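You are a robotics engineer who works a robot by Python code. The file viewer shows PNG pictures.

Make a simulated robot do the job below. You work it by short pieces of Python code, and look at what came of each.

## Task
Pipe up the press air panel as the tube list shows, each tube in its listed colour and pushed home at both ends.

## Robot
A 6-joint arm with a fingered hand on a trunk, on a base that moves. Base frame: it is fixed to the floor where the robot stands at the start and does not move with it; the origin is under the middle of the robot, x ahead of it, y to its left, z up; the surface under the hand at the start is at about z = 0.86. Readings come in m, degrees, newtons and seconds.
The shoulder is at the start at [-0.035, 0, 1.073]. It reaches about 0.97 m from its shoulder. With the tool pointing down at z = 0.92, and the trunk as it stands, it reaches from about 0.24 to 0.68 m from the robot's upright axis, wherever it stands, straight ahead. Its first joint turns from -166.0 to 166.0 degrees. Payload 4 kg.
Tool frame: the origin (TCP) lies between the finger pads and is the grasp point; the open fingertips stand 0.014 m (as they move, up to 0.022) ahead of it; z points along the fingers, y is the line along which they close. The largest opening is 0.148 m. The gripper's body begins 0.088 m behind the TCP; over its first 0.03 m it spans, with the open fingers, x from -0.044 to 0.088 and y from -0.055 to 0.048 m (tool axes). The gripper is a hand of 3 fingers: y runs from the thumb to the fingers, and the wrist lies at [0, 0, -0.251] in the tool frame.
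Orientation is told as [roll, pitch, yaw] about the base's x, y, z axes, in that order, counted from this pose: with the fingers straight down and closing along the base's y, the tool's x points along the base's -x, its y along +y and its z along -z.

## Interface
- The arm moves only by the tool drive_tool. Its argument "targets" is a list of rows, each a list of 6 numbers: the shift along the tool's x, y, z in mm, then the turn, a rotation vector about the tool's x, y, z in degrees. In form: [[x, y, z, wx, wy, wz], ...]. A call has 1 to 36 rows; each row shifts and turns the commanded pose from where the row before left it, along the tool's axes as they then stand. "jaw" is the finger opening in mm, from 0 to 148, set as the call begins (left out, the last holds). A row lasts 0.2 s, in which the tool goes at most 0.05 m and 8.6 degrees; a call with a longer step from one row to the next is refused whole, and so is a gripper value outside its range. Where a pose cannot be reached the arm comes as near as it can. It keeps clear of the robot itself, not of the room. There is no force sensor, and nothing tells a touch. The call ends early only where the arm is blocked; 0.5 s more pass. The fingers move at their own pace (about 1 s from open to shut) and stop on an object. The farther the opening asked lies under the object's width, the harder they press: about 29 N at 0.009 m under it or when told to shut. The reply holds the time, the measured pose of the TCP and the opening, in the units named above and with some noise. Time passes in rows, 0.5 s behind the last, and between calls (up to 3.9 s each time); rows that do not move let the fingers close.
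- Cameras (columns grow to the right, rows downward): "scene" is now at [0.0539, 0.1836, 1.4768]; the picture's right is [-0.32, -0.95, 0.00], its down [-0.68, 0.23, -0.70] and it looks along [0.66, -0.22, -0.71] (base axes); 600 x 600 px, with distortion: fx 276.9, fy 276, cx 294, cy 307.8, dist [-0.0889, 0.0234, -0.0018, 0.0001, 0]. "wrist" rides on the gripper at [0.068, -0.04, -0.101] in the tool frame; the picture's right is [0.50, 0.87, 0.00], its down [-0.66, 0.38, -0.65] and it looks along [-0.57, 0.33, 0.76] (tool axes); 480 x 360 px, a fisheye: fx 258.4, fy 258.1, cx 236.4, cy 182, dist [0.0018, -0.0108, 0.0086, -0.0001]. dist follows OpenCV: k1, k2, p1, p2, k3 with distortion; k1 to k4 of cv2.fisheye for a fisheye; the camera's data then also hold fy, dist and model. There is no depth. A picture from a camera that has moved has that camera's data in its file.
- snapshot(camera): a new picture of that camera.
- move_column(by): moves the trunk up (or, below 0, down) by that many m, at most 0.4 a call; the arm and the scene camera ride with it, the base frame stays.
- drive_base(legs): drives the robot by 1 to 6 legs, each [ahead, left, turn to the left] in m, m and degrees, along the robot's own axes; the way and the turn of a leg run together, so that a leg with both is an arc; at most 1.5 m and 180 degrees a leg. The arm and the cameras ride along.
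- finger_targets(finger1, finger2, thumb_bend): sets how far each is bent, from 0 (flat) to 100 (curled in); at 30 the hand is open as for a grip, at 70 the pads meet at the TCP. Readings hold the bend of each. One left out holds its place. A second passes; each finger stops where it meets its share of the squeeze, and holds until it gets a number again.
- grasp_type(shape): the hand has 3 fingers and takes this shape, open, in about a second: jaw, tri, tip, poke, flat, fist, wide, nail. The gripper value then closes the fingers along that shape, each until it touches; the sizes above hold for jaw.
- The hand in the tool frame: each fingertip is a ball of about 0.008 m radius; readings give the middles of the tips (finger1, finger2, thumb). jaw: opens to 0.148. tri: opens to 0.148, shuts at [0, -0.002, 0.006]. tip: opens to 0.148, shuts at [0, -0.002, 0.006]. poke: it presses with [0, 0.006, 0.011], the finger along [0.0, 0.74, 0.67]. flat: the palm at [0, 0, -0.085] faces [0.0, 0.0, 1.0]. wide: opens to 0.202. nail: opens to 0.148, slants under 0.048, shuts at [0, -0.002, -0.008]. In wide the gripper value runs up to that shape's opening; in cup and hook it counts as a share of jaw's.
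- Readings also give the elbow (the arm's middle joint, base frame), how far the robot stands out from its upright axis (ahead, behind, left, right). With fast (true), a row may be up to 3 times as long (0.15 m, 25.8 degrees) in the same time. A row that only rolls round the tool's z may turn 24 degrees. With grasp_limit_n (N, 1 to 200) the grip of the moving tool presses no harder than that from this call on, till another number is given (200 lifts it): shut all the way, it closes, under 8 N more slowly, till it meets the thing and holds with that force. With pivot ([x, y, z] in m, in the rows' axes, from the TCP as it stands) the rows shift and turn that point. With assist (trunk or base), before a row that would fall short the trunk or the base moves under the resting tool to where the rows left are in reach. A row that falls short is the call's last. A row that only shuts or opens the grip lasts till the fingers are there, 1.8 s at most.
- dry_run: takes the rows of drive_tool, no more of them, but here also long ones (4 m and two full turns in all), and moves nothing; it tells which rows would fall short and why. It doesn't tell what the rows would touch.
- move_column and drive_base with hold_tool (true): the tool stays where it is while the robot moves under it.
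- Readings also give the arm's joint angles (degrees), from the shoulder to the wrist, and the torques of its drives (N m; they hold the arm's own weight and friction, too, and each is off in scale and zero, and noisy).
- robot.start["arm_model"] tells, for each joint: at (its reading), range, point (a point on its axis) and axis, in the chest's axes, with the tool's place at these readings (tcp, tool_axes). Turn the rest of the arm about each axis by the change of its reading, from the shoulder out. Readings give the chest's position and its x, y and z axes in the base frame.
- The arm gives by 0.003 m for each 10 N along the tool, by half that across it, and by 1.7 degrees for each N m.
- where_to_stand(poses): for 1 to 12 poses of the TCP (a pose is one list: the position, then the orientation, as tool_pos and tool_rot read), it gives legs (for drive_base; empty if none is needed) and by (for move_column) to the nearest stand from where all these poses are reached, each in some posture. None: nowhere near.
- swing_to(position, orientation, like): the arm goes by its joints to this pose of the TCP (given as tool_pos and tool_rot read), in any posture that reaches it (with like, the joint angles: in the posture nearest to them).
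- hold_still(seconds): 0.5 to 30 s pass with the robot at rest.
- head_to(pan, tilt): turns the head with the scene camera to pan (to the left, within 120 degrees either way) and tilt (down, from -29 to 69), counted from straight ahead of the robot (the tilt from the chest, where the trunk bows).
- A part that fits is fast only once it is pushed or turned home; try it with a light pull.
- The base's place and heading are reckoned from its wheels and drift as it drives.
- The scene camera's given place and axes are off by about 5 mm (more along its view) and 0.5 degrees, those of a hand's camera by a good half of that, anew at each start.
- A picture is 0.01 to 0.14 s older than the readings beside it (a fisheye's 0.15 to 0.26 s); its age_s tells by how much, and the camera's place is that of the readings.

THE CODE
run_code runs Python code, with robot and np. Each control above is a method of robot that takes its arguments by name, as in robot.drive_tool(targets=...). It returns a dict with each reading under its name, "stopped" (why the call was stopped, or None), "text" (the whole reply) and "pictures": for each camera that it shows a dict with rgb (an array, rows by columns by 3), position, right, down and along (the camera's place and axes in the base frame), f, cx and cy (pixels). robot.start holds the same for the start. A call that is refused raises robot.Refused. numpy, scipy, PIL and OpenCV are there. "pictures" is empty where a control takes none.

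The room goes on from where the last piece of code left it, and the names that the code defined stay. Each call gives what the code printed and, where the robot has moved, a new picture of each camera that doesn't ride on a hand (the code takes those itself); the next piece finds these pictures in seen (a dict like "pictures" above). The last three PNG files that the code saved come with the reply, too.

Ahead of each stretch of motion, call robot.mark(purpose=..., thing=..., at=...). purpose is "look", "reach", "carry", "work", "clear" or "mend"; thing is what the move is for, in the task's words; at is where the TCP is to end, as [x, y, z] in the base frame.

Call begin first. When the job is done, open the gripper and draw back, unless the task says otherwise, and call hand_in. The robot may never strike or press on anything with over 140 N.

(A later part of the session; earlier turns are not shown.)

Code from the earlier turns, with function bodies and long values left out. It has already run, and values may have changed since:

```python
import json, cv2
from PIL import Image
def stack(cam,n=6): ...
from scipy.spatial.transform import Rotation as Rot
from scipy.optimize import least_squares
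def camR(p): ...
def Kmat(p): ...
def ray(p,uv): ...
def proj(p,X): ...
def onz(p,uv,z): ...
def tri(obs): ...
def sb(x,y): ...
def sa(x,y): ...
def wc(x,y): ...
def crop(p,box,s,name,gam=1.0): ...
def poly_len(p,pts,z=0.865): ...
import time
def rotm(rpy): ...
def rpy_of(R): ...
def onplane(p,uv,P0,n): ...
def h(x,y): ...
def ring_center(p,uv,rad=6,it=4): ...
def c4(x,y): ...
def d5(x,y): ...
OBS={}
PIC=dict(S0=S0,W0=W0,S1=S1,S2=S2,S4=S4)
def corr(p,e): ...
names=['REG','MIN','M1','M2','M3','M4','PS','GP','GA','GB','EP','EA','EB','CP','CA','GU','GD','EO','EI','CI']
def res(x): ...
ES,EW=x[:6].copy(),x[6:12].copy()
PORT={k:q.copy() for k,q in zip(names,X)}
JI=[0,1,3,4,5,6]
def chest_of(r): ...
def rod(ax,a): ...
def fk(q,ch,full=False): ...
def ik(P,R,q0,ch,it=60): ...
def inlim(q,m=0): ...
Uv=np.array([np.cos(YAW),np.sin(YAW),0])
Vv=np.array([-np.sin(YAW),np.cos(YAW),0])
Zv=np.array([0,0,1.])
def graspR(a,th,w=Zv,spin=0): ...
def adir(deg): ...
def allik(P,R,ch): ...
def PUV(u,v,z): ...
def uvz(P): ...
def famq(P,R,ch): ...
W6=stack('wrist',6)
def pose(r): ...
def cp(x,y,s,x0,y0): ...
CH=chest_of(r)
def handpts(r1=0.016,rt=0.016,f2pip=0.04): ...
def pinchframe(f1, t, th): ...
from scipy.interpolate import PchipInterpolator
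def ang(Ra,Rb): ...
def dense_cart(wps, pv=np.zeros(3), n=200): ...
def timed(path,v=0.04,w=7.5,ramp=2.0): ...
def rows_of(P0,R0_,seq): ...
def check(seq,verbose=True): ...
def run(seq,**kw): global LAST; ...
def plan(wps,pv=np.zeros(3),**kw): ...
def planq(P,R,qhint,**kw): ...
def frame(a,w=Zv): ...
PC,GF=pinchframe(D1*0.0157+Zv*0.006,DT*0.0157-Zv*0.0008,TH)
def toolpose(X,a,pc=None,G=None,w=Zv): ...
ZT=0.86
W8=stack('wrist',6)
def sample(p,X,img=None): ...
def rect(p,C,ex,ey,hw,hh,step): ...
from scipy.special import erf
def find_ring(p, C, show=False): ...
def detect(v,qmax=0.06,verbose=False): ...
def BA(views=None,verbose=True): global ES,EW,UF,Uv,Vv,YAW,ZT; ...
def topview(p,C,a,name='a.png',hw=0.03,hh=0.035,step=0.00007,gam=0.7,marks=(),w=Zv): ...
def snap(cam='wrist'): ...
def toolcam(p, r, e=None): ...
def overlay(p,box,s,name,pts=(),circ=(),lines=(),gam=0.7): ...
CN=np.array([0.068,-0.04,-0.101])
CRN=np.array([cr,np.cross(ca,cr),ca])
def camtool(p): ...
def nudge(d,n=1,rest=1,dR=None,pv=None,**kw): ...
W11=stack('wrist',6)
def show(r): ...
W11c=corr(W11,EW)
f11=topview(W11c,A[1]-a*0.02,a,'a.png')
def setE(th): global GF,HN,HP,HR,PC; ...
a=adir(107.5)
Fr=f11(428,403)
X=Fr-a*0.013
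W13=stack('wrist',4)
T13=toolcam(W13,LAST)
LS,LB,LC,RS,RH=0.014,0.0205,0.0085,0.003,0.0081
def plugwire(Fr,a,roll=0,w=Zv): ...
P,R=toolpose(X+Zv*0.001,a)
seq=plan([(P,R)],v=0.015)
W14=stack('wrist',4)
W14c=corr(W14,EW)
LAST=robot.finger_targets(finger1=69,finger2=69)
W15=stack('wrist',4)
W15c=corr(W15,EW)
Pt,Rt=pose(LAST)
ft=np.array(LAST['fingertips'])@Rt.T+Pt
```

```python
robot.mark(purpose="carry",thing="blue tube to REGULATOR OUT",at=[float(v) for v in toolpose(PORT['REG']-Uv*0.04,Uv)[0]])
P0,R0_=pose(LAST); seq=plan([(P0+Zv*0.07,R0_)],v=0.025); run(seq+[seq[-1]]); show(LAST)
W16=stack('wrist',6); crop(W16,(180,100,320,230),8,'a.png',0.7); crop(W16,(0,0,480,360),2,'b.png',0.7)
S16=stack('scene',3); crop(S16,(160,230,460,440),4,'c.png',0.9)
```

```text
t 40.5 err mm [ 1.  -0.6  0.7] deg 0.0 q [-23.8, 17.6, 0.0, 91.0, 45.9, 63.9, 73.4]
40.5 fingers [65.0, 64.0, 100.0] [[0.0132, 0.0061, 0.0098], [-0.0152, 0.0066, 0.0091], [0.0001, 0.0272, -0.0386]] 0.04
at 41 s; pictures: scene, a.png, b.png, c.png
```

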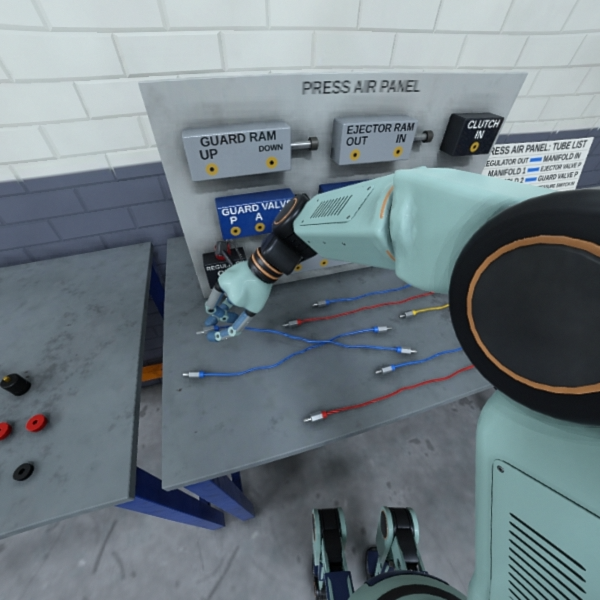

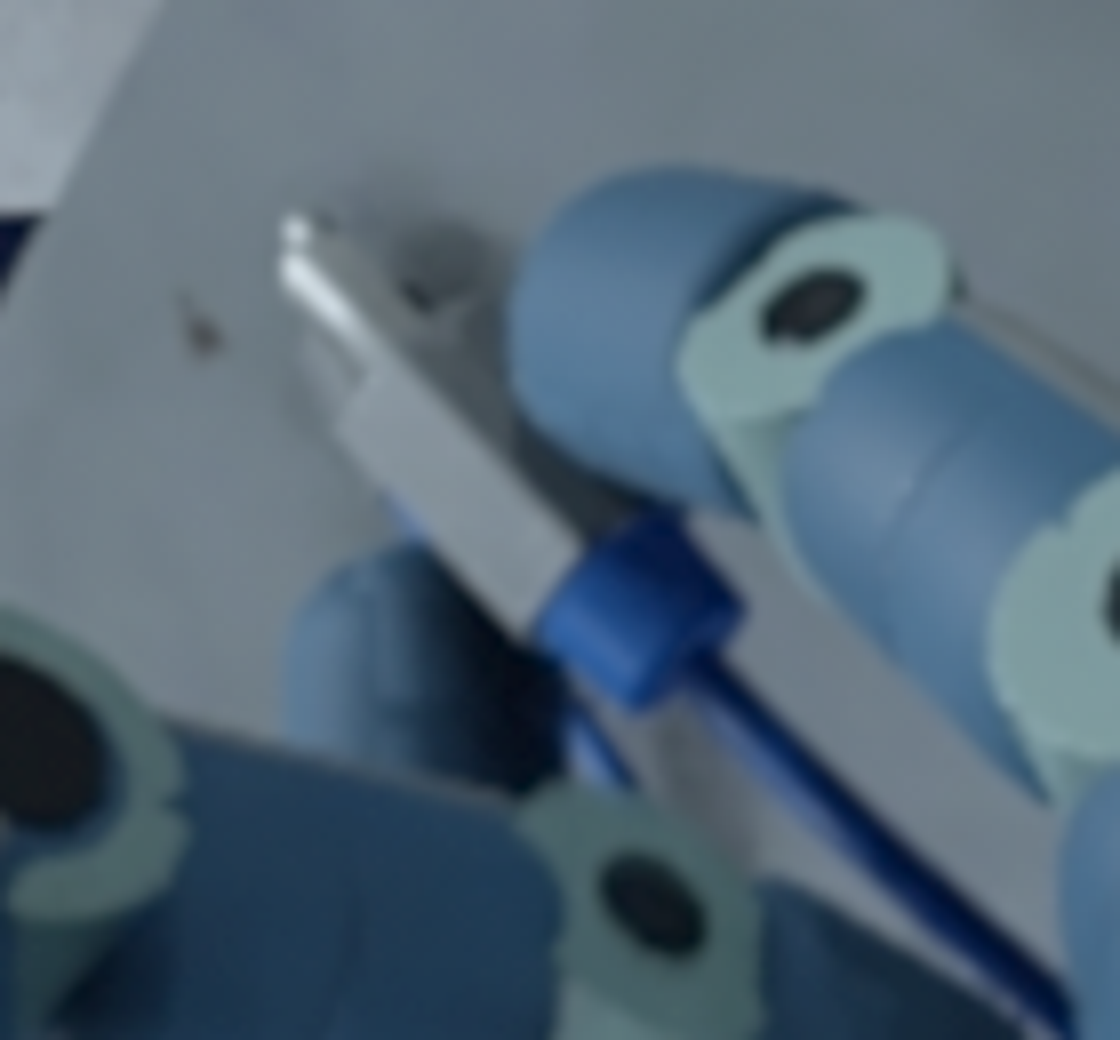

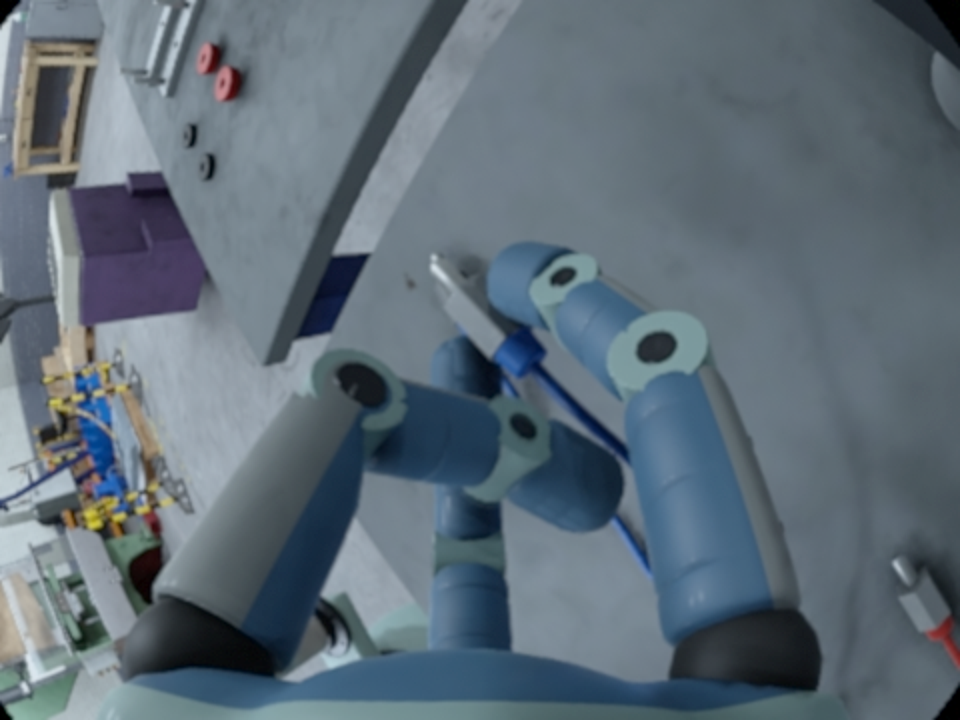

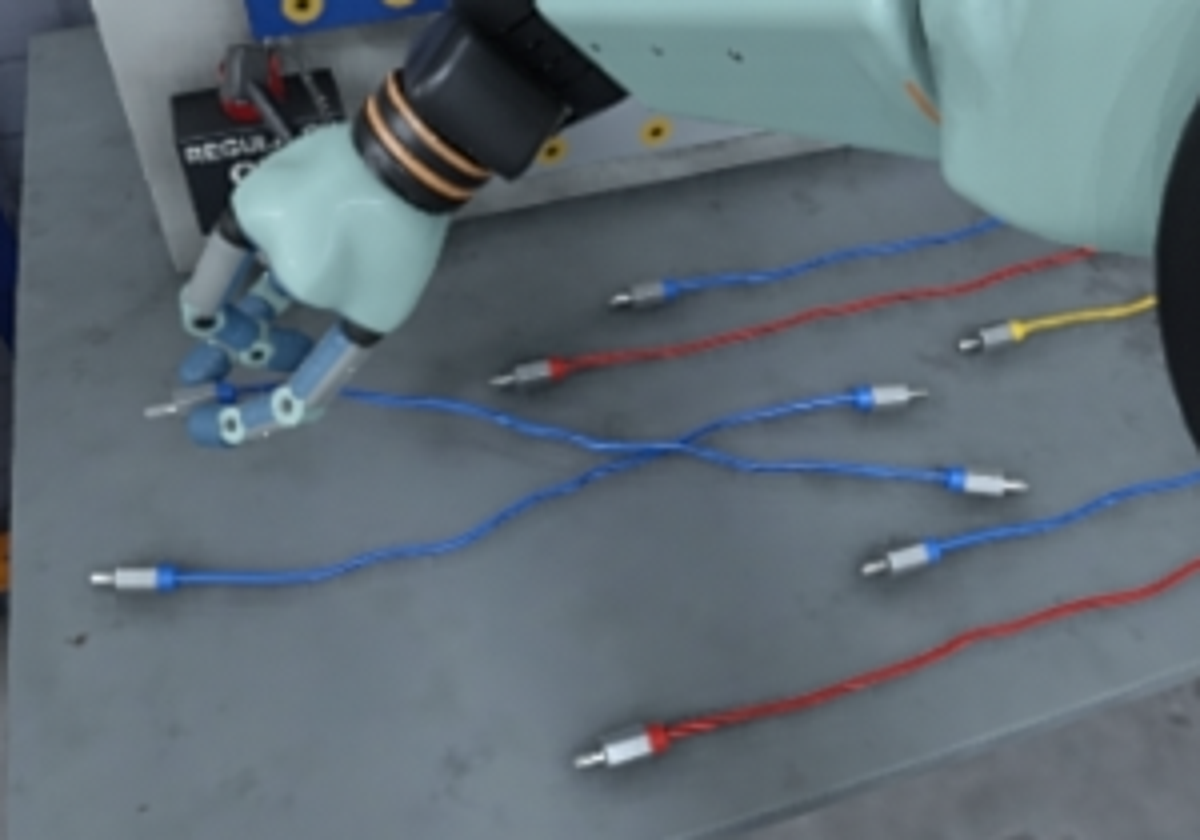

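```python
DIM=dict(LS=0.014,LB=0.0205,LC=0.0085,RS=0.003,RH=0.0081,RC0=0.0063,RC1=0.0057,CH=0.001,RT=0.0025)
def plugmesh(D,roll):
    def ring(s,r,n,ph=0): t=ph+np.arange(n)*2*np.pi/n; return np.c_[np.full(n,s),r*np.cos(t),r*np.sin(t)]
    def side(A,B,nm): n=len(A); return [((nm,i),np.array([A[i],A[(i+1)%n],B[(i+1)%n],B[i]])) for i in range(n)]
    n=14
    s0,s1,s2=ring(0,D['RS'],n),ring(D['LS']-D['CH'],D['RS'],n),ring(D['LS'],D['RS']-D['CH'],n)
    h0,h1=ring(-D['LB'],D['RH'],6,roll),ring(0,D['RH'],6,roll)
    c0,c1=ring(-D['LB']-D['LC'],D['RC1'],n),ring(-D['LB'],D['RC0'],n)
    t0,t1=ring(-D['LB']-D['LC']-0.012,D['RT'],8),ring(-D['LB']-D['LC'],D['RT'],8)
    parts=[(D['LS']/2,side(s0,s1,'s')+[(('e',k[1]//2),v) for k,v in side(s1,s2,'e')]+[(('e',9),s2)]),(-D['LB']/2,side(h0,h1,'h')+[(('hf',0),h1),(('hr',0),h0[::-1])]),
           (-D['LB']-D['LC']/2,side(c0,c1,'c')+[(('cr',0),c0[::-1])]),(-D['LB']-D['LC']-0.006,side(t0,t1,'t'))]
    return parts
SS=5
def render_labels(p,O,F,roll,D,box):
    Wd,Hd=box[2]-box[0],box[3]-box[1]; L=np.zeros((Hd*SS,Wd*SS),np.uint8); cam=F.T@(p['position']-O); keys={}
    parts=plugmesh(D,roll); parts.sort(key=lambda t:-abs(t[0]-cam[0]))
    for _,faces in parts:
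        vis=[(k,V) for k,V in faces if np.cross(V[1]-V[0],V[2]-V[0])@(cam-V[0])>0]
        if not vis: continue
        uv=proj(p,np.concatenate([V for k,V in vis])@F.T+O); uv=((uv-[box[0],box[1]]+0.5)*SS-0.5)*16; j=0
        for k,V in vis:
            lab=keys.setdefault(k,len(keys)+1); cv2.fillConvexPoly(L,uv[j:j+len(V)].round().astype(np.int32),lab,8,4); j+=len(V)
    return L,keys
def design(L,n,sig):
    Hd,Wd=L.shape[0]//SS,L.shape[1]//SS
    idx=(np.arange(L.shape[0])[:,None]//SS)*Wd+np.arange(L.shape[1])[None,:]//SS
    M=np.bincount((idx*(n+1)+L).ravel(),minlength=Hd*Wd*(n+1)).reshape(Hd,Wd,n+1).astype(np.float32)/SS**2
    return cv2.GaussianBlur(M,(0,0),sig)
def occ_mask(p,occ,box):
    ys,xs=np.mgrid[box[1]:box[3],box[0]:box[2]]; d=ray(p,np.c_[xs.ravel(),ys.ravel()]); m=np.zeros(len(d),bool)
    for X,rr in occ:
        v=X-p['position']; m|=np.linalg.norm(np.cross(d,v),axis=1)<rr
    return m.reshape(xs.shape)
def fitplug(p,O,a,roll=0,w=Zv,occ=(),prior=None,free=(),D=None,sig=1.0,iters=12,name=None,bgs=7,verbose=True):
    # p: camera in same frame as O,a. params: dO(3, plug frame, mm), yaw, pitch, roll (deg), free dims(mm). prior(O,F)->residuals in sigmas
    D=dict(D or DIM); F0=frame(a,w); O0=np.array(O,float)
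    uv=proj(p,[O0+F0[:,0]*0.018,O0-F0[:,0]*0.036]); mg=0.013/np.linalg.norm(O0-p['position'])*p['f']
    box=np.r_[np.maximum(uv.min(0)-mg,0),np.minimum(uv.max(0)+mg,p['rgb'].shape[1::-1])].astype(int)
    I=p['rgb'][box[1]:box[3],box[0]:box[2]].astype(np.float32)
    def un(x):
        F=F0@Rot.from_euler('zy',[x[3],-x[4]],degrees=True).as_matrix(); D2=dict(D)
        for k,v in zip(free,x[6:]): D2[k]=D[k]+v*1e-3
        return O0+F0@x[:3]*1e-3+(F0[:,0]-F[:,0])*-0.012,F,np.radians(roll+x[5]),D2
    ys,xs=np.mgrid[:I.shape[0],:I.shape[1]]; om=occ_mask(p,occ,box) if len(occ) else np.zeros(I.shape[:2],bool)
    x=np.zeros(6+len(free)); st_=np.r_[0.25,0.25,0.25,0.8,0.8,3,[0.2]*len(free)]
    def setup(x):
        L,keys=render_labels(p,*un(x),box); M=design(L,len(keys),0.5); tube=[v for k,v in keys.items() if k[0]=='t']
        fg=1-M[...,0]; core=(fg-M[...,tube].sum(-1))>0.3
        sel=(cv2.dilate(core.astype(np.uint8),cv2.getStructuringElement(cv2.MORPH_ELLIPSE,(11,11)))>0)&~om
        g=[(i,j) for i in range(0,I.shape[0]+bgs,bgs) for j in range(0,I.shape[1]+bgs,bgs)]
        B=np.stack([np.exp(-((ys[sel]-i)**2+(xs[sel]-j)**2)/(2*(0.7*bgs)**2)) for i,j in g],1); B/=B.sum(1,keepdims=True); B=B[:,(B*(1-fg[sel])[:,None]).max(0)>0.03]; B/=B.sum(1,keepdims=True)+1e-9
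        O_,F_,_,_=un(x); dv=(proj(p,O_+F_[:,0]*0.01)-proj(p,O_))[0]; c0=proj(p,O_-F_[:,0]*0.01)[0]-box[:2]
        s=((xs[sel]-c0[0])*dv[0]+(ys[sel]-c0[1])*dv[1])/(dv@dv)
        return sel,B,s
    def resid(x,sel,B,s,wt,ret=False):
        L,keys=render_labels(p,*un(x),box); M=design(L,len(keys),sig)[sel]; hx=[v for k,v in keys.items() if k[0]=='h']
        A=np.c_[M[:,1:],M[:,hx]*s[:,None],M[:,:1]*B]; Y=I[sel]; mu=Y.mean(0); Aw=A*wt[:,None]
        c=np.linalg.solve(Aw.T@Aw+0.01*np.eye(A.shape[1]),Aw.T@((Y-mu)*wt[:,None])); r=A@c+mu-Y
        return r if ret else (r*wt[:,None]).ravel()/12.0
    pr=(lambda x: np.r_[prior(*un(x)[:2]) if prior else [],x[:3]/10,x[3:5]/20,x[5]/60,x[6:]/2])
    for it in range(iters):
        sel,B,s=setup(x); wt=np.ones(sel.sum()); e=np.linalg.norm(resid(x,sel,B,s,wt,True),axis=1); wt=1/np.sqrt(1+(e/(2.5*np.median(e)+1))**2)**0.5
        f=lambda x: np.r_[resid(x,sel,B,s,wt),pr(x)]
        r0=f(x); J=np.stack([(f(x+d)-f(x-d))/(2*h_) for d,h_ in zip(np.diag(st_),st_)],1); dx=-np.linalg.solve(J.T@J,J.T@r0)
        best=min([(np.sum(f(x+k*dx)**2),k) for k in (0,0.5,1,2,4)])[1]; x=x+best*dx
        if best==0 or np.abs(best*dx/st_).max()<0.08: break
    O_,F_,ro,D2=un(x); rr=resid(x,sel,B,s,wt,True); rms=np.sqrt(np.mean(rr**2))
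    if verbose: print('fit it',it,'x',x.round(2),'sd',np.sqrt(np.diag(np.linalg.inv(J.T@J))).round(2),'rms',round(rms,2))
    if name:
        sc=int(620/max(I.shape[:2])); g=lambda A: cv2.resize((255*(np.clip(A,0,255)/255)**0.7).astype(np.uint8),None,fx=sc,fy=sc,interpolation=cv2.INTER_CUBIC)
        Mo=I.copy()*0.3; Mo[sel]=I[sel]+rr; L,keys=render_labels(p,O_,F_,ro,D2,box); grp=np.zeros(256,np.uint8)
        for k,v in keys.items(): grp[v]={'s':1,'e':1,'c':2,'cr':3,'t':4,'hf':5,'hr':6}.get(k[0],7+k[1])
        G=cv2.resize(grp[L],(I.shape[1]*sc,I.shape[0]*sc),interpolation=cv2.INTER_NEAREST); ed=(G!=np.roll(G,1,0))|(G!=np.roll(G,1,1)); A=g(I); A[ed]=(A[ed]*0.4+np.array([0,255,0])*0.6).astype(np.uint8)
        Image.fromarray(np.concatenate([A,g(Mo)],1)).save(name)
    return dict(O=O_,a=F_[:,0],F=F_,roll=np.degrees(ro),D=D2,rms=rms)
t0=time.time()
ontable=lambda O,F: np.array([((O-F[:,0]*0.01)[2]-ZT-0.0072)/0.0002,F[2,0]/0.01])
f1=fitplug(W11c,Fr,a,5,prior=ontable,free=('LS','LB','LC','RS','RH','RC0','RC1'),name='a.png',iters=20); print({k:round(v*1000,2) for k,v in f1['D'].items()},f1['roll'],time.time()-t0)
```

```text
fit it 3 x [-0.65  0.29  0.21  0.33 -0.02  1.47 -0.06 -0.59 -0.4  -0.14 -0.18  0.16  0.35] sd [0.1  0.11 0.19 0.27 0.52 1.37 0.14 0.11 0.12 0.22 0.06 0.33 0.3 ] rms 5.87
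{'LS': np.float64(13.94), 'LB': np.float64(19.91), 'LC': np.float64(8.1), 'RS': np.float64(2.86), 'RH': np.float64(7.92), 'RC0': np.float64(6.46), 'RC1': np.float64(6.05), 'CH': 1.0, 'RT': 2.5} 6.474745910023804 1.9645791053771973
at 41 s; pictures: a.png
```

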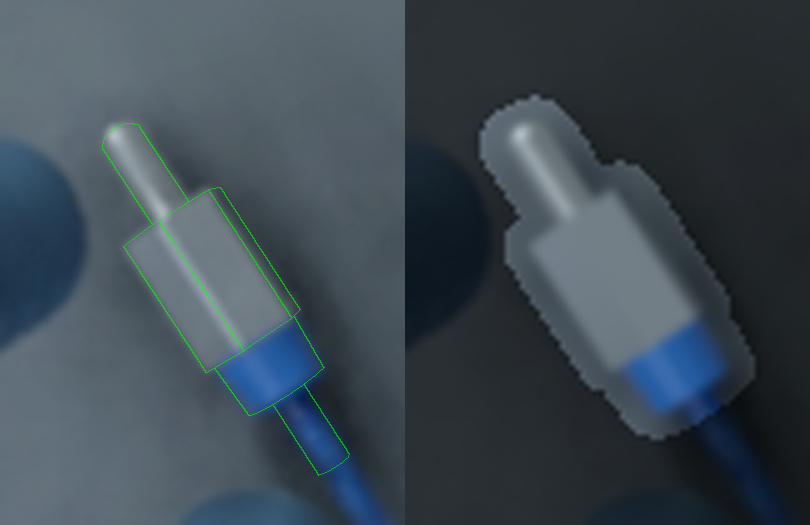

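```python
DIM.update(LS=0.014,LB=0.020,LC=0.008,RS=0.0029,RH=0.008,RC0=0.0064,RC1=0.006)
def handcam(p):
    q=dict(p); q['position']=CN.copy(); q['right'],q['down'],q['along']=CRN; return corr(q,EW)
def f1occ(ft):
    t=np.array(ft[0]); d=t+np.array([0.0125,0.0085,-0.015]); return [(t+np.array([0.0008,-0.0006,0.0005]),0.0098)]+[(t+(d-t)*k+np.array([0.001,-0.001,0]),0.0112) for k in (0.3,0.6,1.0)]
def inhand(p,r,init=None,name='a.png',rolls=(0,20,40),extra=(),verbose=True):
    ft=np.array(r['fingertips']); mid=(ft[0]+ft[1])/2; q=handcam(p)
    def prior(O,F):
        d=F.T@(mid-O); return np.array([d[1]/0.0007,(d[2]-0.0005)/0.002,F[0,0]/0.1])
    O,a_=(init['O'],init['a']) if init else (mid+GF[:,0]*0.013,GF[:,0])
    if init: rolls=(init['roll'],)
    fs=[fitplug(q,O,a_,ro,w=GF[:,2],occ=f1occ(ft)+list(extra),prior=prior,verbose=False,iters=8) for ro in rolls]
    f=min(fs,key=lambda f:f['rms']); f=fitplug(q,f['O'],f['a'],f['roll'],w=GF[:,2],occ=f1occ(ft)+list(extra),prior=prior,name=name,verbose=verbose)
    f['tip']=f['O']+f['a']*DIM['LS']; g=GF.T@f['a']
    print('pinch in plug frame mm',(f['F'].T@(mid-f['O'])*1000).round(1),'yaw,pitch',np.degrees([np.arctan2(g[1],g[0]),np.arcsin(g[2])]).round(1),'roll',round(f['roll']%60),'tip(G)',(GF.T@(f['tip']-PC)*1000).round(1),'rms',round(f['rms'],1))
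    return f
H=inhand(W16,LAST)
r15=dict(fingertips=[[0.014, 0.007, 0.0082], [-0.0154, 0.0067, 0.0059]]); H15=inhand(W15,r15,name='b.png')
def inspose(H,k,back,roll=0,dv=0,dz=0):
    w=Zv*np.cos(np.radians(roll))-Vv*np.sin(np.radians(roll))   # roll>0: wrist to the right
    return toolpose(PORT[k]-Uv*back+Vv*dv+Zv*dz,Uv,pc=H['tip'],G=frame(H['a'],GF[:,2]),w=w)
P,R=inspose(H,'REG',0.03); print(allik(P,R,CH))
seq=planq(P,R,[-41,13,101,118,-26,71]); check(seq)
print(uvz([p for p,_ in seq]))
d=robot.dry_run(targets=rows_of(*pose(LAST),seq)); print(d['text'])
```

```text
fit it 0 x [0. 0. 0. 0. 0. 0.] sd [0.07 0.12 0.17 0.14 0.19 0.29] rms 5.49
pinch in plug frame mm [-13.7   0.3   1.9] yaw,pitch [-0.7  3.2] roll 59 tip(G) [31.4  0.4 -1.6] rms 5.5
fit it 0 x [0. 0. 0. 0. 0. 0.] sd [0.09 0.13 0.2  0.21 0.29 0.33] rms 4.82
pinch in plug frame mm [-12.2   1.2  -0.5] yaw,pitch [0.1 1.9] roll 0 tip(G) [27.7 -0.4  1.4] rms 4.8
[array([ -43.,    8.,  106.,  -56.,   27., -114.]), array([-43.,   8., 106., 124., -27.,  66.])]
rows 16 ok True ikerr 0.0 qend [-43.   8. 106. 124. -27.  66.] min [-43.   8.  91.  46. -27.  66.] max [-24.  18. 106. 124.  64.  73.] step [1. 1. 1. 7. 7. 2.] zmin 0.9324 umax 0.644
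[[0.5028 0.2382 0.9519]
 [0.5191 0.2514 0.9606]
 [0.5404 0.2654 0.9727]
 [0.5606 0.2747 0.9847]
 [0.5791 0.2794 0.9957]
 [0.5954 0.2797 1.0048]
 [0.6088 0.2758 1.0113]
 [0.6188 0.2683 1.0147]
 [0.6247 0.2581 1.0147]
 [0.6262 0.2458 1.0112]
 [0.623  0.2325 1.0045]
 [0.6147 0.2187 0.9951]
 [0.6015 0.2054 0.9835]
 [0.5835 0.1931 0.9705]
 [0.567  0.1847 0.9603]
 [0.561  0.1821 0.9569]]
every row is in reach
fingertips at the last pose, as now bent (base frame): [[0.489, 0.326, 0.945], [0.479, 0.352, 0.945], [0.439, 0.324, 0.966]]
at 41 s; pictures: scene, a.png, b.png
```

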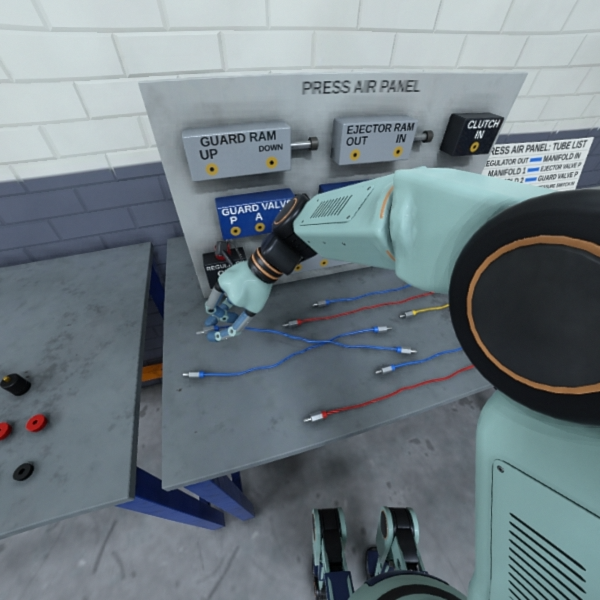

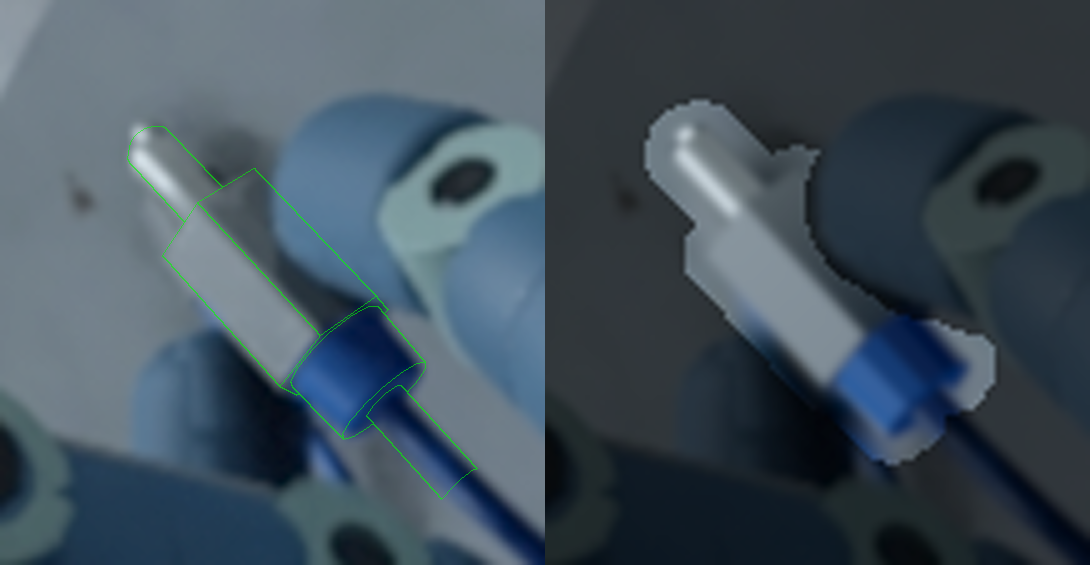

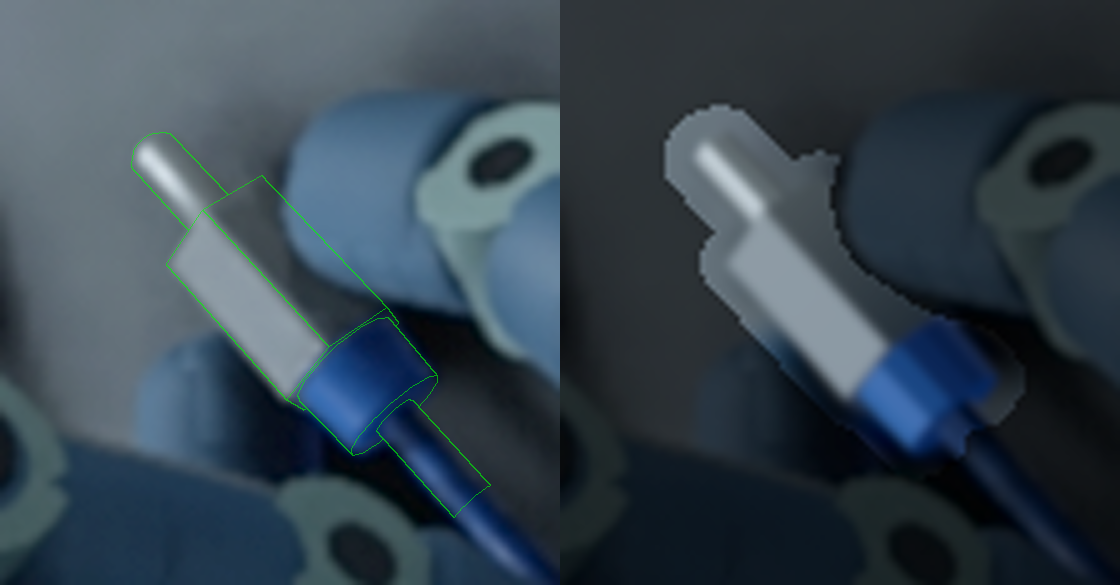

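```python
def ikpos(P,q,ch,pv):
    q=np.array(q,float)
    for i in range(40):
        p,r_,pts,axs=fk(q,ch,True); x=p+r_@pv; e=P-x
        if np.linalg.norm(e)<1e-5: break
        J=np.cross(axs[:3],x-pts[:3]).T; dq=np.degrees(J.T@np.linalg.solve(J@J.T+1e-6*np.eye(3),e)); q[:3]+=dq*min(1,15/np.abs(dq).max())
    return q
def planh(P,R,qhint,via=(),wvia=(),pv=None,lead=0.0,tail=0.0,**kw):
    # wrist joints go evenly (through wvia), the point pv follows a curve through via
    pv=PC if pv is None else pv
    ch=chest_of(LAST); q0=np.array(LAST['joint angles'])[JI]; q1,e=ik(P,R,qhint,ch,200); P0,R0_=pose(LAST); Pm,Rm=fk(q0,ch)
    assert e<1e-3,('unreachable',e,q1)
    Q=np.array([P0+R0_@pv]+list(via)+[P+R@pv]); c=np.r_[0,np.cumsum(np.linalg.norm(np.diff(Q,axis=0),axis=1)+0.03)]; c/=c[-1]; cv=PchipInterpolator(c,Q)
    Wq=np.array([q0[3:]]+list(wvia)+[q1[3:]],float); cw=PchipInterpolator(np.linspace(0,1,len(Wq)),Wq)
    path=[]; q=q0.copy()
    for f in np.linspace(0,1,120):
        g=np.clip((f-lead)/(1-lead-tail),0,1); q[3:]=cw(g); X=cv(f); q=ikpos(X,q,ch,pv); p,r_=fk(q,ch)
        r_=r_@Rot.from_rotvec((1-f)*Rot.from_matrix(Rm.T@R0_).as_rotvec()).as_matrix(); path.append((X-r_@pv,r_))
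    return timed(path,**kw)
def desc(seq,k=2):
    for P,R in seq[::k]+[seq[-1]]:
        a_=R@GF[:,0]; print(uvz(P+R@PC).round(3),'az',round(np.degrees(np.arctan2(a_@Vv,a_@Uv))),'el',round(np.degrees(np.arcsin(a_[2]))),'roll',round(np.degrees(np.arcsin((R@GF[:,1])[2]))))
seq=planh(P,R,[-41,13,101,118,-26,71],via=[PUV(0.52,0.20,0.95)]); check(seq); desc(seq)
print(robot.dry_run(targets=rows_of(*pose(LAST),seq))['text'])
```

```text
rows 15 ok True ikerr 0.0 qend [-43.   8. 106. 124. -27.  66.] min [-43.   1.  91.  46. -27.  66.] max [-22.  18. 119. 124.  64.  73.] step [3. 3. 5. 7. 8. 1.] zmin 0.9304 umax 0.5952
[0.498 0.231 0.94 ] az 89 el 1 roll 0
[0.502 0.222 0.944] az 77 el 4 roll -1
[0.508 0.212 0.947] az 63 el 6 roll -2
[0.515 0.203 0.95 ] az 49 el 7 roll -2
[0.526 0.196 0.95 ] az 35 el 7 roll -2
[0.539 0.19  0.95 ] az 21 el 4 roll -1
[0.552 0.184 0.948] az 7 el 0 roll 0
[0.559 0.182 0.947] az 1 el -3 roll 0
[0.559 0.182 0.947] az 1 el -3 roll 0
every row is in reach
fingertips at the last pose, as now bent (base frame): [[0.489, 0.326, 0.945], [0.479, 0.352, 0.945], [0.439, 0.324, 0.966]]
at 41 s; pictures: scene
```

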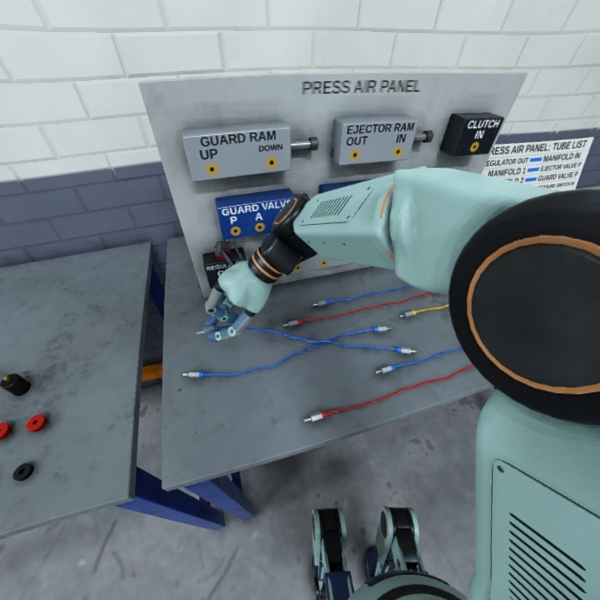

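```python
run(seq+[seq[-1]]); show(LAST)
W17=stack('wrist',6); PIC['W17']=W17; print(detect('W17',verbose=True))
H=inhand(W17,LAST,H); crop(W17,(0,0,480,360),2,'b.png',0.7)
```

```text
t 44.0 err mm [-0.8 -0.7 -0.8] deg 0.39 q [-43.1, 8.0, 0.0, 106.0, 122.9, -27.7, 67.1]
44.0 fingers [65.0, 64.0, 100.0] [[0.0132, 0.0061, 0.0098], [-0.0152, 0.0066, 0.0091], [0.0001, 0.0272, -0.0386]] 0.04
W17 REG [ 0.  -1.4  1.2] 0.05 9.6 True
{'REG': array([184.754 ,  96.3357])}
fit it 1 x [-0.03  0.03  0.05  0.3  -0.17  0.32] sd [0.08 0.13 0.21 0.21 0.29 0.42] rms 3.38
pinch in plug frame mm [-13.8  -0.1   2.1] yaw,pitch [1.7 4.9] roll 4 tip(G) [31.5  2.  -1. ] rms 3.4
at 44 s; pictures: scene, a.png, b.png
```

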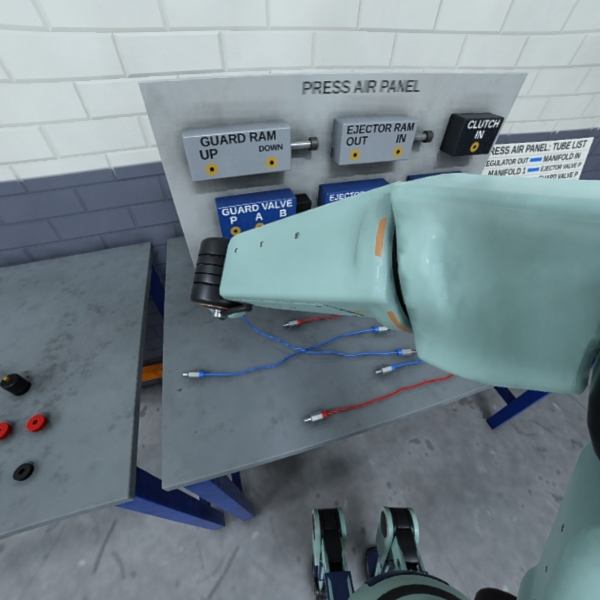

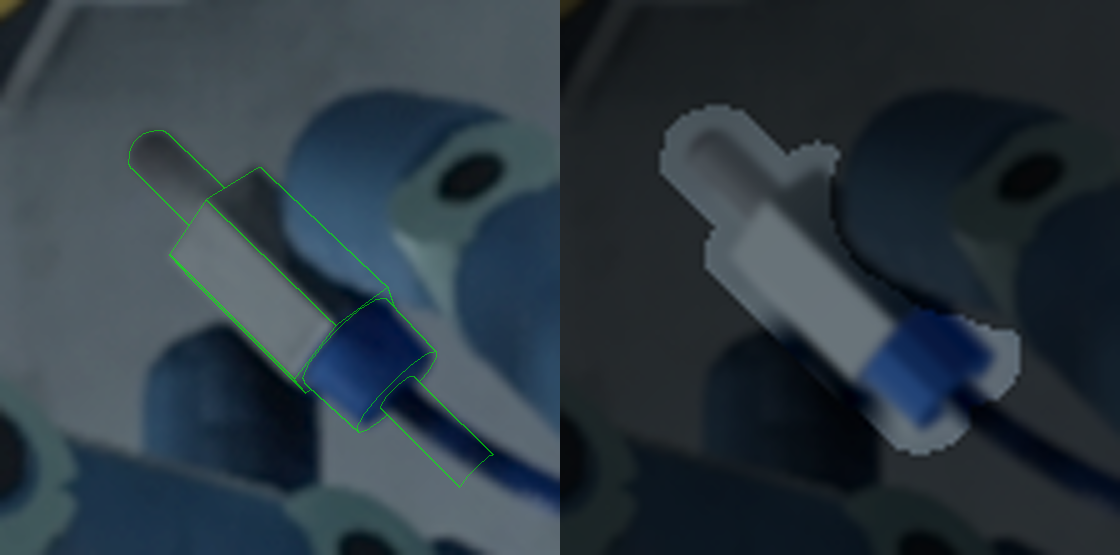

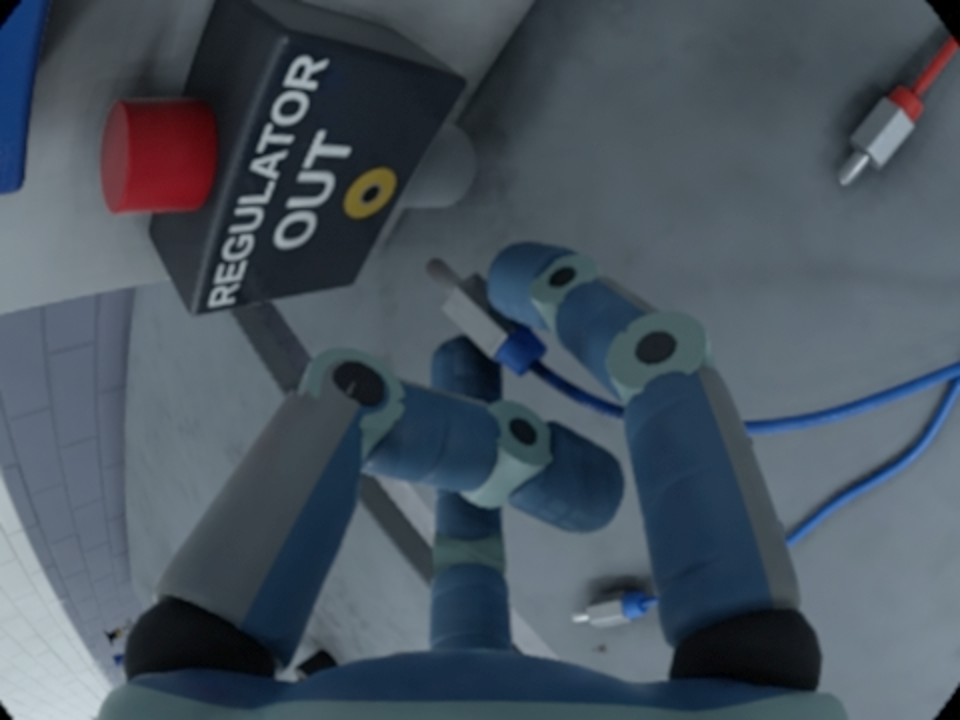

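```python
def port_in_hand(p,k,obs,verbose=True):
    # camera pose refined on all rings seen, prior: reported pose
    pc=corr(p,EW); ks=list(obs)
    def res(d):
        q=corr(pc,d); return np.r_[((proj(q,[PORT[j] for j in ks])-np.array([obs[j] for j in ks]))/0.25).ravel(),d[:3]/0.0012,d[3:]/0.003]
    s=least_squares(res,np.zeros(6),x_scale=1e-3,loss='soft_l1'); q=corr(pc,s.x); hq=handcam(p)
    Rh=camR(q).T@camR(hq); Ph=q['position']-Rh@hq['position']   # hand pose in panel's world
    X=PORT[k]
    if k in obs:
        d=ray(q,obs[k])[0]; X=q['position']+d*((X-q['position'])@d)
    if verbose: print('rings',ks,'cam shift uvz mm',(uvz(q['position']-pc['position'])*1000).round(1),'res px',(s.fun[:2*len(ks)]*0.25).round(2))
    return Rh.T@(X-Ph),Rh,Ph
def rel(H,Xp,Rh):
    e=uvz(Rh@(H['tip']-Xp))*1000; a_=uvz(Rh@H['a']); print('tip-port uvz mm',e.round(1),'yaw,pitch',np.degrees(a_[1:]).round(1)); return e
def aim(H,Xp,Rh,back,dv=0,dz=0,turn=1.0):
    P0,R0_=pose(LAST); Uh=Rh.T@Uv; ax=np.cross(H['a'],Uh); dR=Rot.from_rotvec(ax*turn).as_matrix()
    T=Xp+Rh.T@(-Uv*back+Vv*dv+Zv*dz); return P0+R0_@(T-dR@H['tip']),R0_@dR
Xp,Rh,Ph=port_in_hand(W17,'REG',OBS['W17']); rel(H,Xp,Rh)
robot.mark(purpose="work",thing="blue tube into REGULATOR OUT",at=[float(v) for v in aim(H,Xp,Rh,-0.014)[0]])
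seq=plan([aim(H,Xp,Rh,0.012),aim(H,Xp,Rh,0.003)],v=0.012); check(seq); run(seq+[seq[-1]]); print(LAST['joint torques'])
W18=stack('wrist',6); H=inhand(W18,LAST,H); 
hq=handcam(W18); Pc,Rc=camtool(W18)
overlay(corr(W18,EW),(160,80,290,200),8,'b.png',pts=[PORT['REG']],lines=[[PORT['REG']+0.0095*(np.cos(t)*Vv+np.sin(t)*Zv) for t in np.linspace(0,6.29,40)]],gam=0.6)
print(find_ring(corr(W18,EW),PORT['REG']))
```

```text
rings ['REG'] cam shift uvz mm [-0.8  0.7 -0.2] res px [0.01 0.02]
tip-port uvz mm [-32.3   2.   -0.8] yaw,pitch [2.4 1.8]
rows 5 ok True ikerr 0.0 qend [-42.  12.  98. 130. -31.  60.] min [-43.   8.  98. 123. -31.  60.] max [-42.  12. 106. 130. -28.  67.] step [0. 2. 3. 3. 2. 2.] zmin 0.9372 umax 0.6032
t 45.4 err mm [ 1.2  1.9 -1.2] deg 0.44 q [-41.8, 12.3, 0.0, 98.1, 131.0, -30.8, 59.7]
[-2.89, -23.49, -0.26, -8.58, -0.38, 0.48, -0.02]
fit it 0 x [0. 0. 0. 0. 0. 0.] sd [0.06 0.09 0.12 0.22 0.3  0.41] rms 3.8
pinch in plug frame mm [-13.9   0.2   1.9] yaw,pitch [1.7 5. ] roll 4 tip(G) [31.4  1.7 -0.6] rms 3.8
(array([212.8962, 128.5705]), array([0.541 , 0.3535, 0.9468]), np.float64(0.09733111667242772), np.float64(9.441109203001556))
at 45 s; pictures: scene, a.png, b.png
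```

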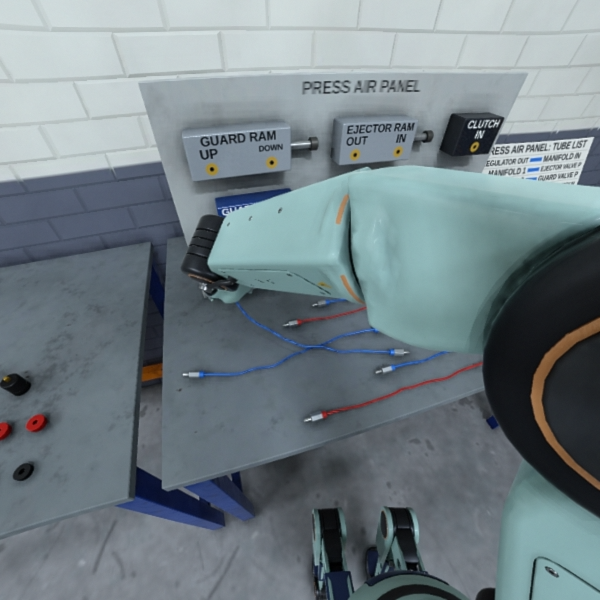

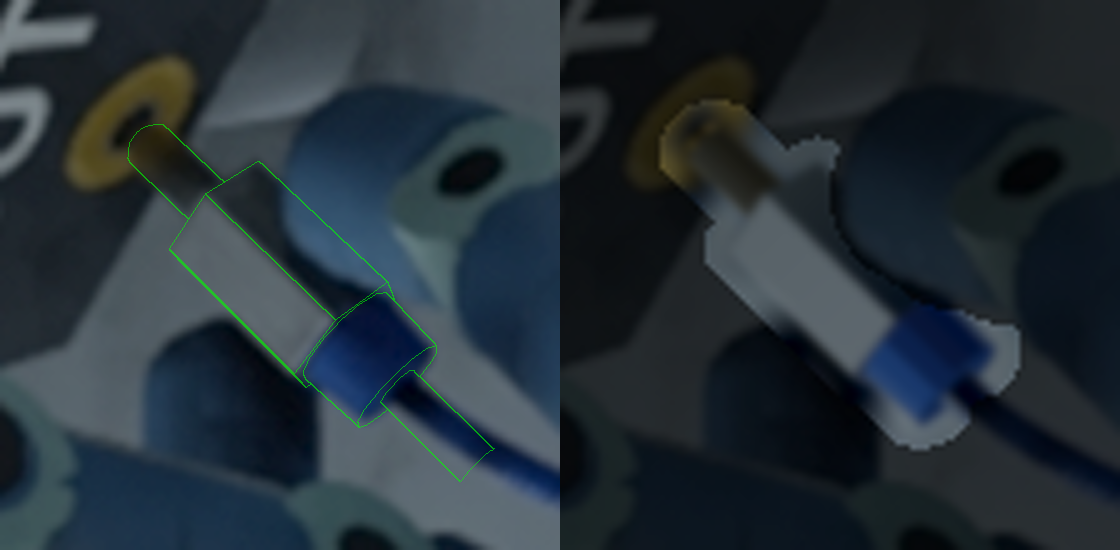

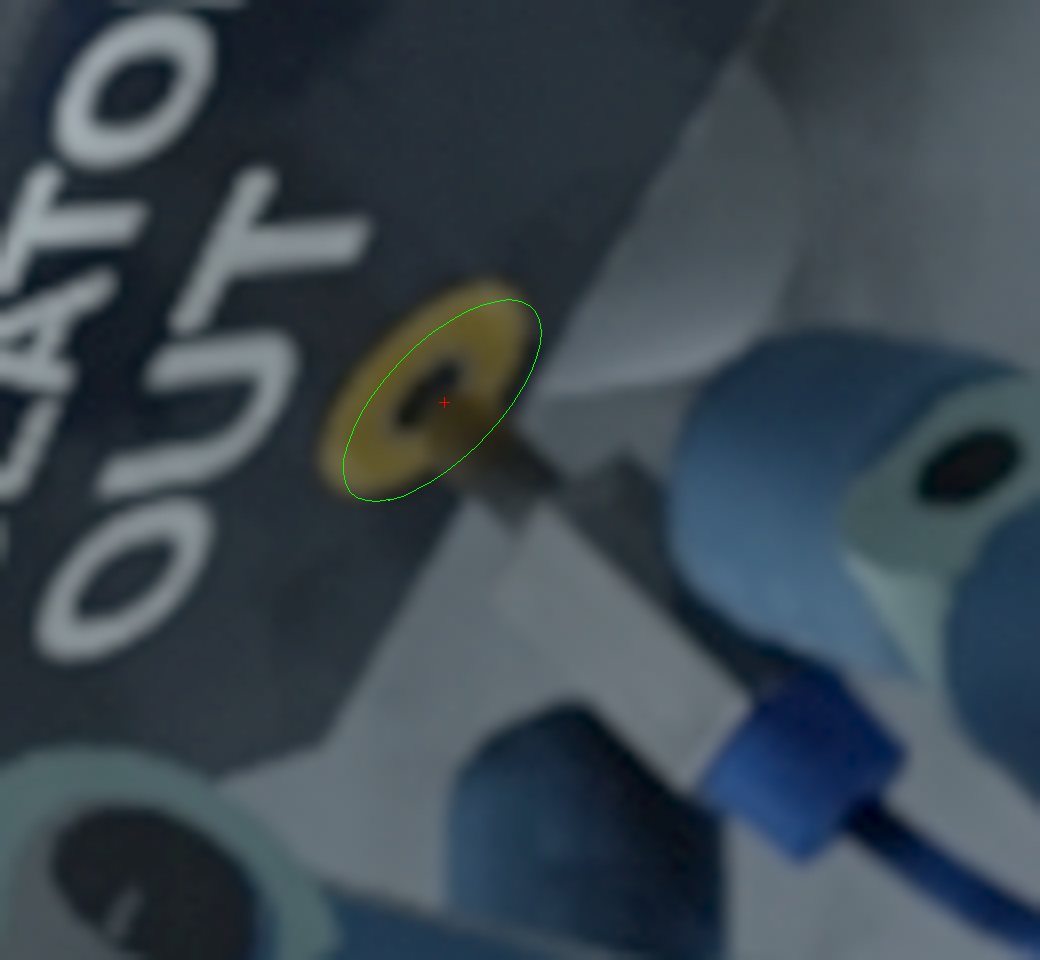

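```python
def find_ring2(p,C,H=None,hp=None):
    # image-space fit of the ring in the panel plane; stem of held plug masked
    uv0=proj(p,C+0.017*np.array([np.cos(t)*Vv+np.sin(t)*Zv for t in np.linspace(0,6.28,16)])); box=np.r_[uv0.min(0)-3,uv0.max(0)+4].astype(int)
    hh,ww=p['rgb'].shape[:2]; c=proj(p,C)[0]
    if not(8<c[0]<ww-8 and 8<c[1]<hh-8) or (C-p['position'])@p['along']<0.02: return None
    box=np.r_[np.maximum(box[:2],0),np.minimum(box[2:],[ww,hh])]
    ys,xs=np.mgrid[box[1]:box[3],box[0]:box[2]]; uv=np.c_[xs.ravel(),ys.ravel()].astype(float)
    pl=lambda uv: (uvz(onplane(p,uv,C,Uv)-C)[:,1:])*1000
    Q=pl(uv); Jx=pl(uv+[0.5,0])-pl(uv-[0.5,0]); Jy=pl(uv+[0,0.5])-pl(uv-[0,0.5])
    I=p['rgb'][box[1]:box[3],box[0]:box[2]].reshape(-1,3).astype(float); ok=np.ones(len(uv),bool)
    if H is not None:
        ok&=~occ_mask(hp,[(H['tip']-H['a']*s,0.0037 if s<0.011 else 0.009) for s in np.arange(0.002,0.04,0.002)],box).ravel()
    y=I[:,0]-I[:,2]; m=ok&(np.hypot(*Q.T)<15)
    if m.sum()<30 or y[m].max()<15: return None
    lo=np.percentile(y[m],20); w=np.clip(y-lo-0.5*(y[m].max()-lo),0,None)*m
    c0=(w@Q)/w.sum() if H is None else np.zeros(2)
    def f(x,sel,ret=False):
        d=Q[sel]-x[:2]; r=np.hypot(*d.T)+1e-9; n=d/r[:,None]; sg=1.414*x[3]*np.hypot((n*Jx[sel]).sum(1),(n*Jy[sel]).sum(1))
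        o=0.5*(1+erf((x[2]-r)/sg)); i1=0.5*(1+erf((x[2]*0.43-r)/sg)); i2=0.5*(1+erf((x[2]*0.33-r)/sg))
        A=np.c_[1-o,o-i1,i1-i2,i2,(1-o)*d[:,0]/10,(1-o)*d[:,1]/10,(o-i1)*d[:,0]/10,(o-i1)*d[:,1]/10]
        cf=np.linalg.solve(A.T@A+1e-3*np.eye(8),A.T@I[sel]); e=A@cf-I[sel]
        if ret: return np.sqrt(np.mean(e**2))/np.linalg.norm(cf[1]-cf[0]),cf
        return np.r_[e.ravel(),(x[2]-9.5)*5,(x[3]-1)*10]
    x=np.r_[c0,9.5,1.0]
    for it in range(3):
        sel=ok&(np.hypot(*(Q-x[:2]).T)<13)
        if sel.sum()<30: return None
        x=least_squares(f,x,args=(sel,),loss='soft_l1',f_scale=4).x
    q,cf=f(x,sel,True); X=C+Vv*x[0]*1e-3+Zv*x[1]*1e-3
    if cf[1,0]-cf[1,2]<12: return None
    return proj(p,X)[0],X,q,x[2]
def rings(p,H=None,target=None,qmax=0.07,verbose=False):
    pc=corr(p,EW if p['model']=='fisheye' else ES); o={}
    for k in names:
        if k in DONE: continue
        f=find_ring2(pc,PORT[k],H if k==target else None,handcam(p) if k==target else None)
        if f is None: continue
        good=f[2]<(qmax if k!=target else 0.15) and 8.6<f[3]<10.4 and np.linalg.norm(f[1]-PORT[k])<0.008
        if good: o[k]=f[0]
        if verbose or k==target: print(' ',k,(uvz(f[1]-PORT[k])*1000).round(1)[1:],'q',round(f[2],3),'r',round(f[3],2),good)
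    return o
DONE=set()
print(rings(W17,verbose=True)); print(rings(W11,verbose=True)); print(rings(W8,verbose=True)); print(rings(W6,verbose=True))
o=rings(W18,H,'REG'); Xp,Rh,Ph=port_in_hand(W18,'REG',o); rel(H,Xp,Rh)
print('reading-hand',(uvz(pose(LAST)[0]-Ph)*1000).round(1))
```

```text
REG [-1.4  1.1] q 0.031 r 9.65 True
{'REG': array([184.8535,  96.4206])}
  REG [0.6 0.8] q 0.022 r 9.75 True
{'REG': array([449.883 , 107.2732])}
  REG [-0.   0.1] q 0.021 r 9.77 True
{'REG': array([444.0137, 110.8471])}
  MIN [-0.3 -1.2] q 0.025 r 9.39 True
  M4 [-0.9 -1. ] q 0.028 r 9.23 True
  GP [ 0.1 -0.6] q 0.099 r 9.22 False
  GA [ 0.1 -0.6] q 0.016 r 9.99 True
  GB [-0.1 -0.5] q 0.018 r 10.02 True
  EB [-0.5 -0.4] q 0.018 r 9.93 True
  GD [0.2 0.1] q 0.015 r 9.3 True
  EO [-4.3  1.2] q 0.027 r 2.21 False
  EI [-0.3  0. ] q 0.016 r 9.4 True
{'MIN': array([153.933 , 193.6668]), 'M4': array([ 45.7508, 172.4309]), 'GA': array([185.0332, 250.2786]), 'GB': array([157.1148, 245.5462]), 'EB': array([ 50.0898, 221.1707]), 'GD': array([155.5905, 313.9519]), 'EI': array([ 14.8155, 273.5278])}
  REG [-1.4  3. ] q 0.061 r 9.55 True
rings ['REG'] cam shift uvz mm [-1.2 -0.  -0.6] res px [0.02 0.02]
tip-port uvz mm [-2.1  0.3  0.2] yaw,pitch [0.  0.2]
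reading-hand [ 2.2  0.2 -0.2]
at 45 s; pictures: none, as the robot has not moved
```

```python
def force(r0,r1):
    ch=chest_of(r1); q=np.array(r1['joint angles'])[JI]; p,R_,pts,axs=fk(q,ch,True); x=p+R_@PC
    J=np.cross(axs,x-pts); dt=(np.array(r1['joint torques'])-np.array(r0['joint torques']))[JI]; w=1/np.array([0.4,0.7,0.4,0.15,0.15,0.1])
    return uvz(np.linalg.lstsq(J*w[:,None],dt*w,rcond=None)[0]).round(1)
RB=LAST
seq=plan([aim(H,Xp,Rh,-0.005,turn=0)],v=0.003); run(seq+[seq[-1]]); print('F',force(RB,LAST)); show(LAST)
W19=stack('wrist',6); crop(W19,(160,80,290,200),8,'b.png',0.6)
o=rings(W19,H,'REG'); Xp,Rh,Ph=port_in_hand(W19,'REG',o); H2=inhand(W19,LAST,H); rel(H2,Xp,Rh)
```

```text
t 46.8 err mm [-0.8 -1.   0.8] deg 0.0 q [-41.4, 13.1, 0.0, 96.7, 132.0, -30.9, 58.5]
F [ 2.7 -0.1 -0.3]
46.8 fingers [65.0, 64.0, 100.0] [[0.0132, 0.0061, 0.0098], [-0.0148, 0.0078, 0.0087], [0.0001, 0.0272, -0.0386]] 0.0399
  REG [-0.1 -0.9] q 0.042 r 9.7 True
rings ['REG'] cam shift uvz mm [0.2 0.3 0.3] res px [-0.01  0.  ]
fit it 0 x [0. 0. 0. 0. 0. 0.] sd [0.09 0.11 0.16 0.25 0.33 0.44] rms 3.74
pinch in plug frame mm [-13.6  -0.4   2.4] yaw,pitch [2.9 2.9] roll 5 tip(G) [30.6  2.6 -2.6] rms 3.7
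tip-port uvz mm [ 3.3  1.  -0.8] yaw,pitch [ 1.1 -1.9]
at 47 s; pictures: scene, b.png, a.png
```

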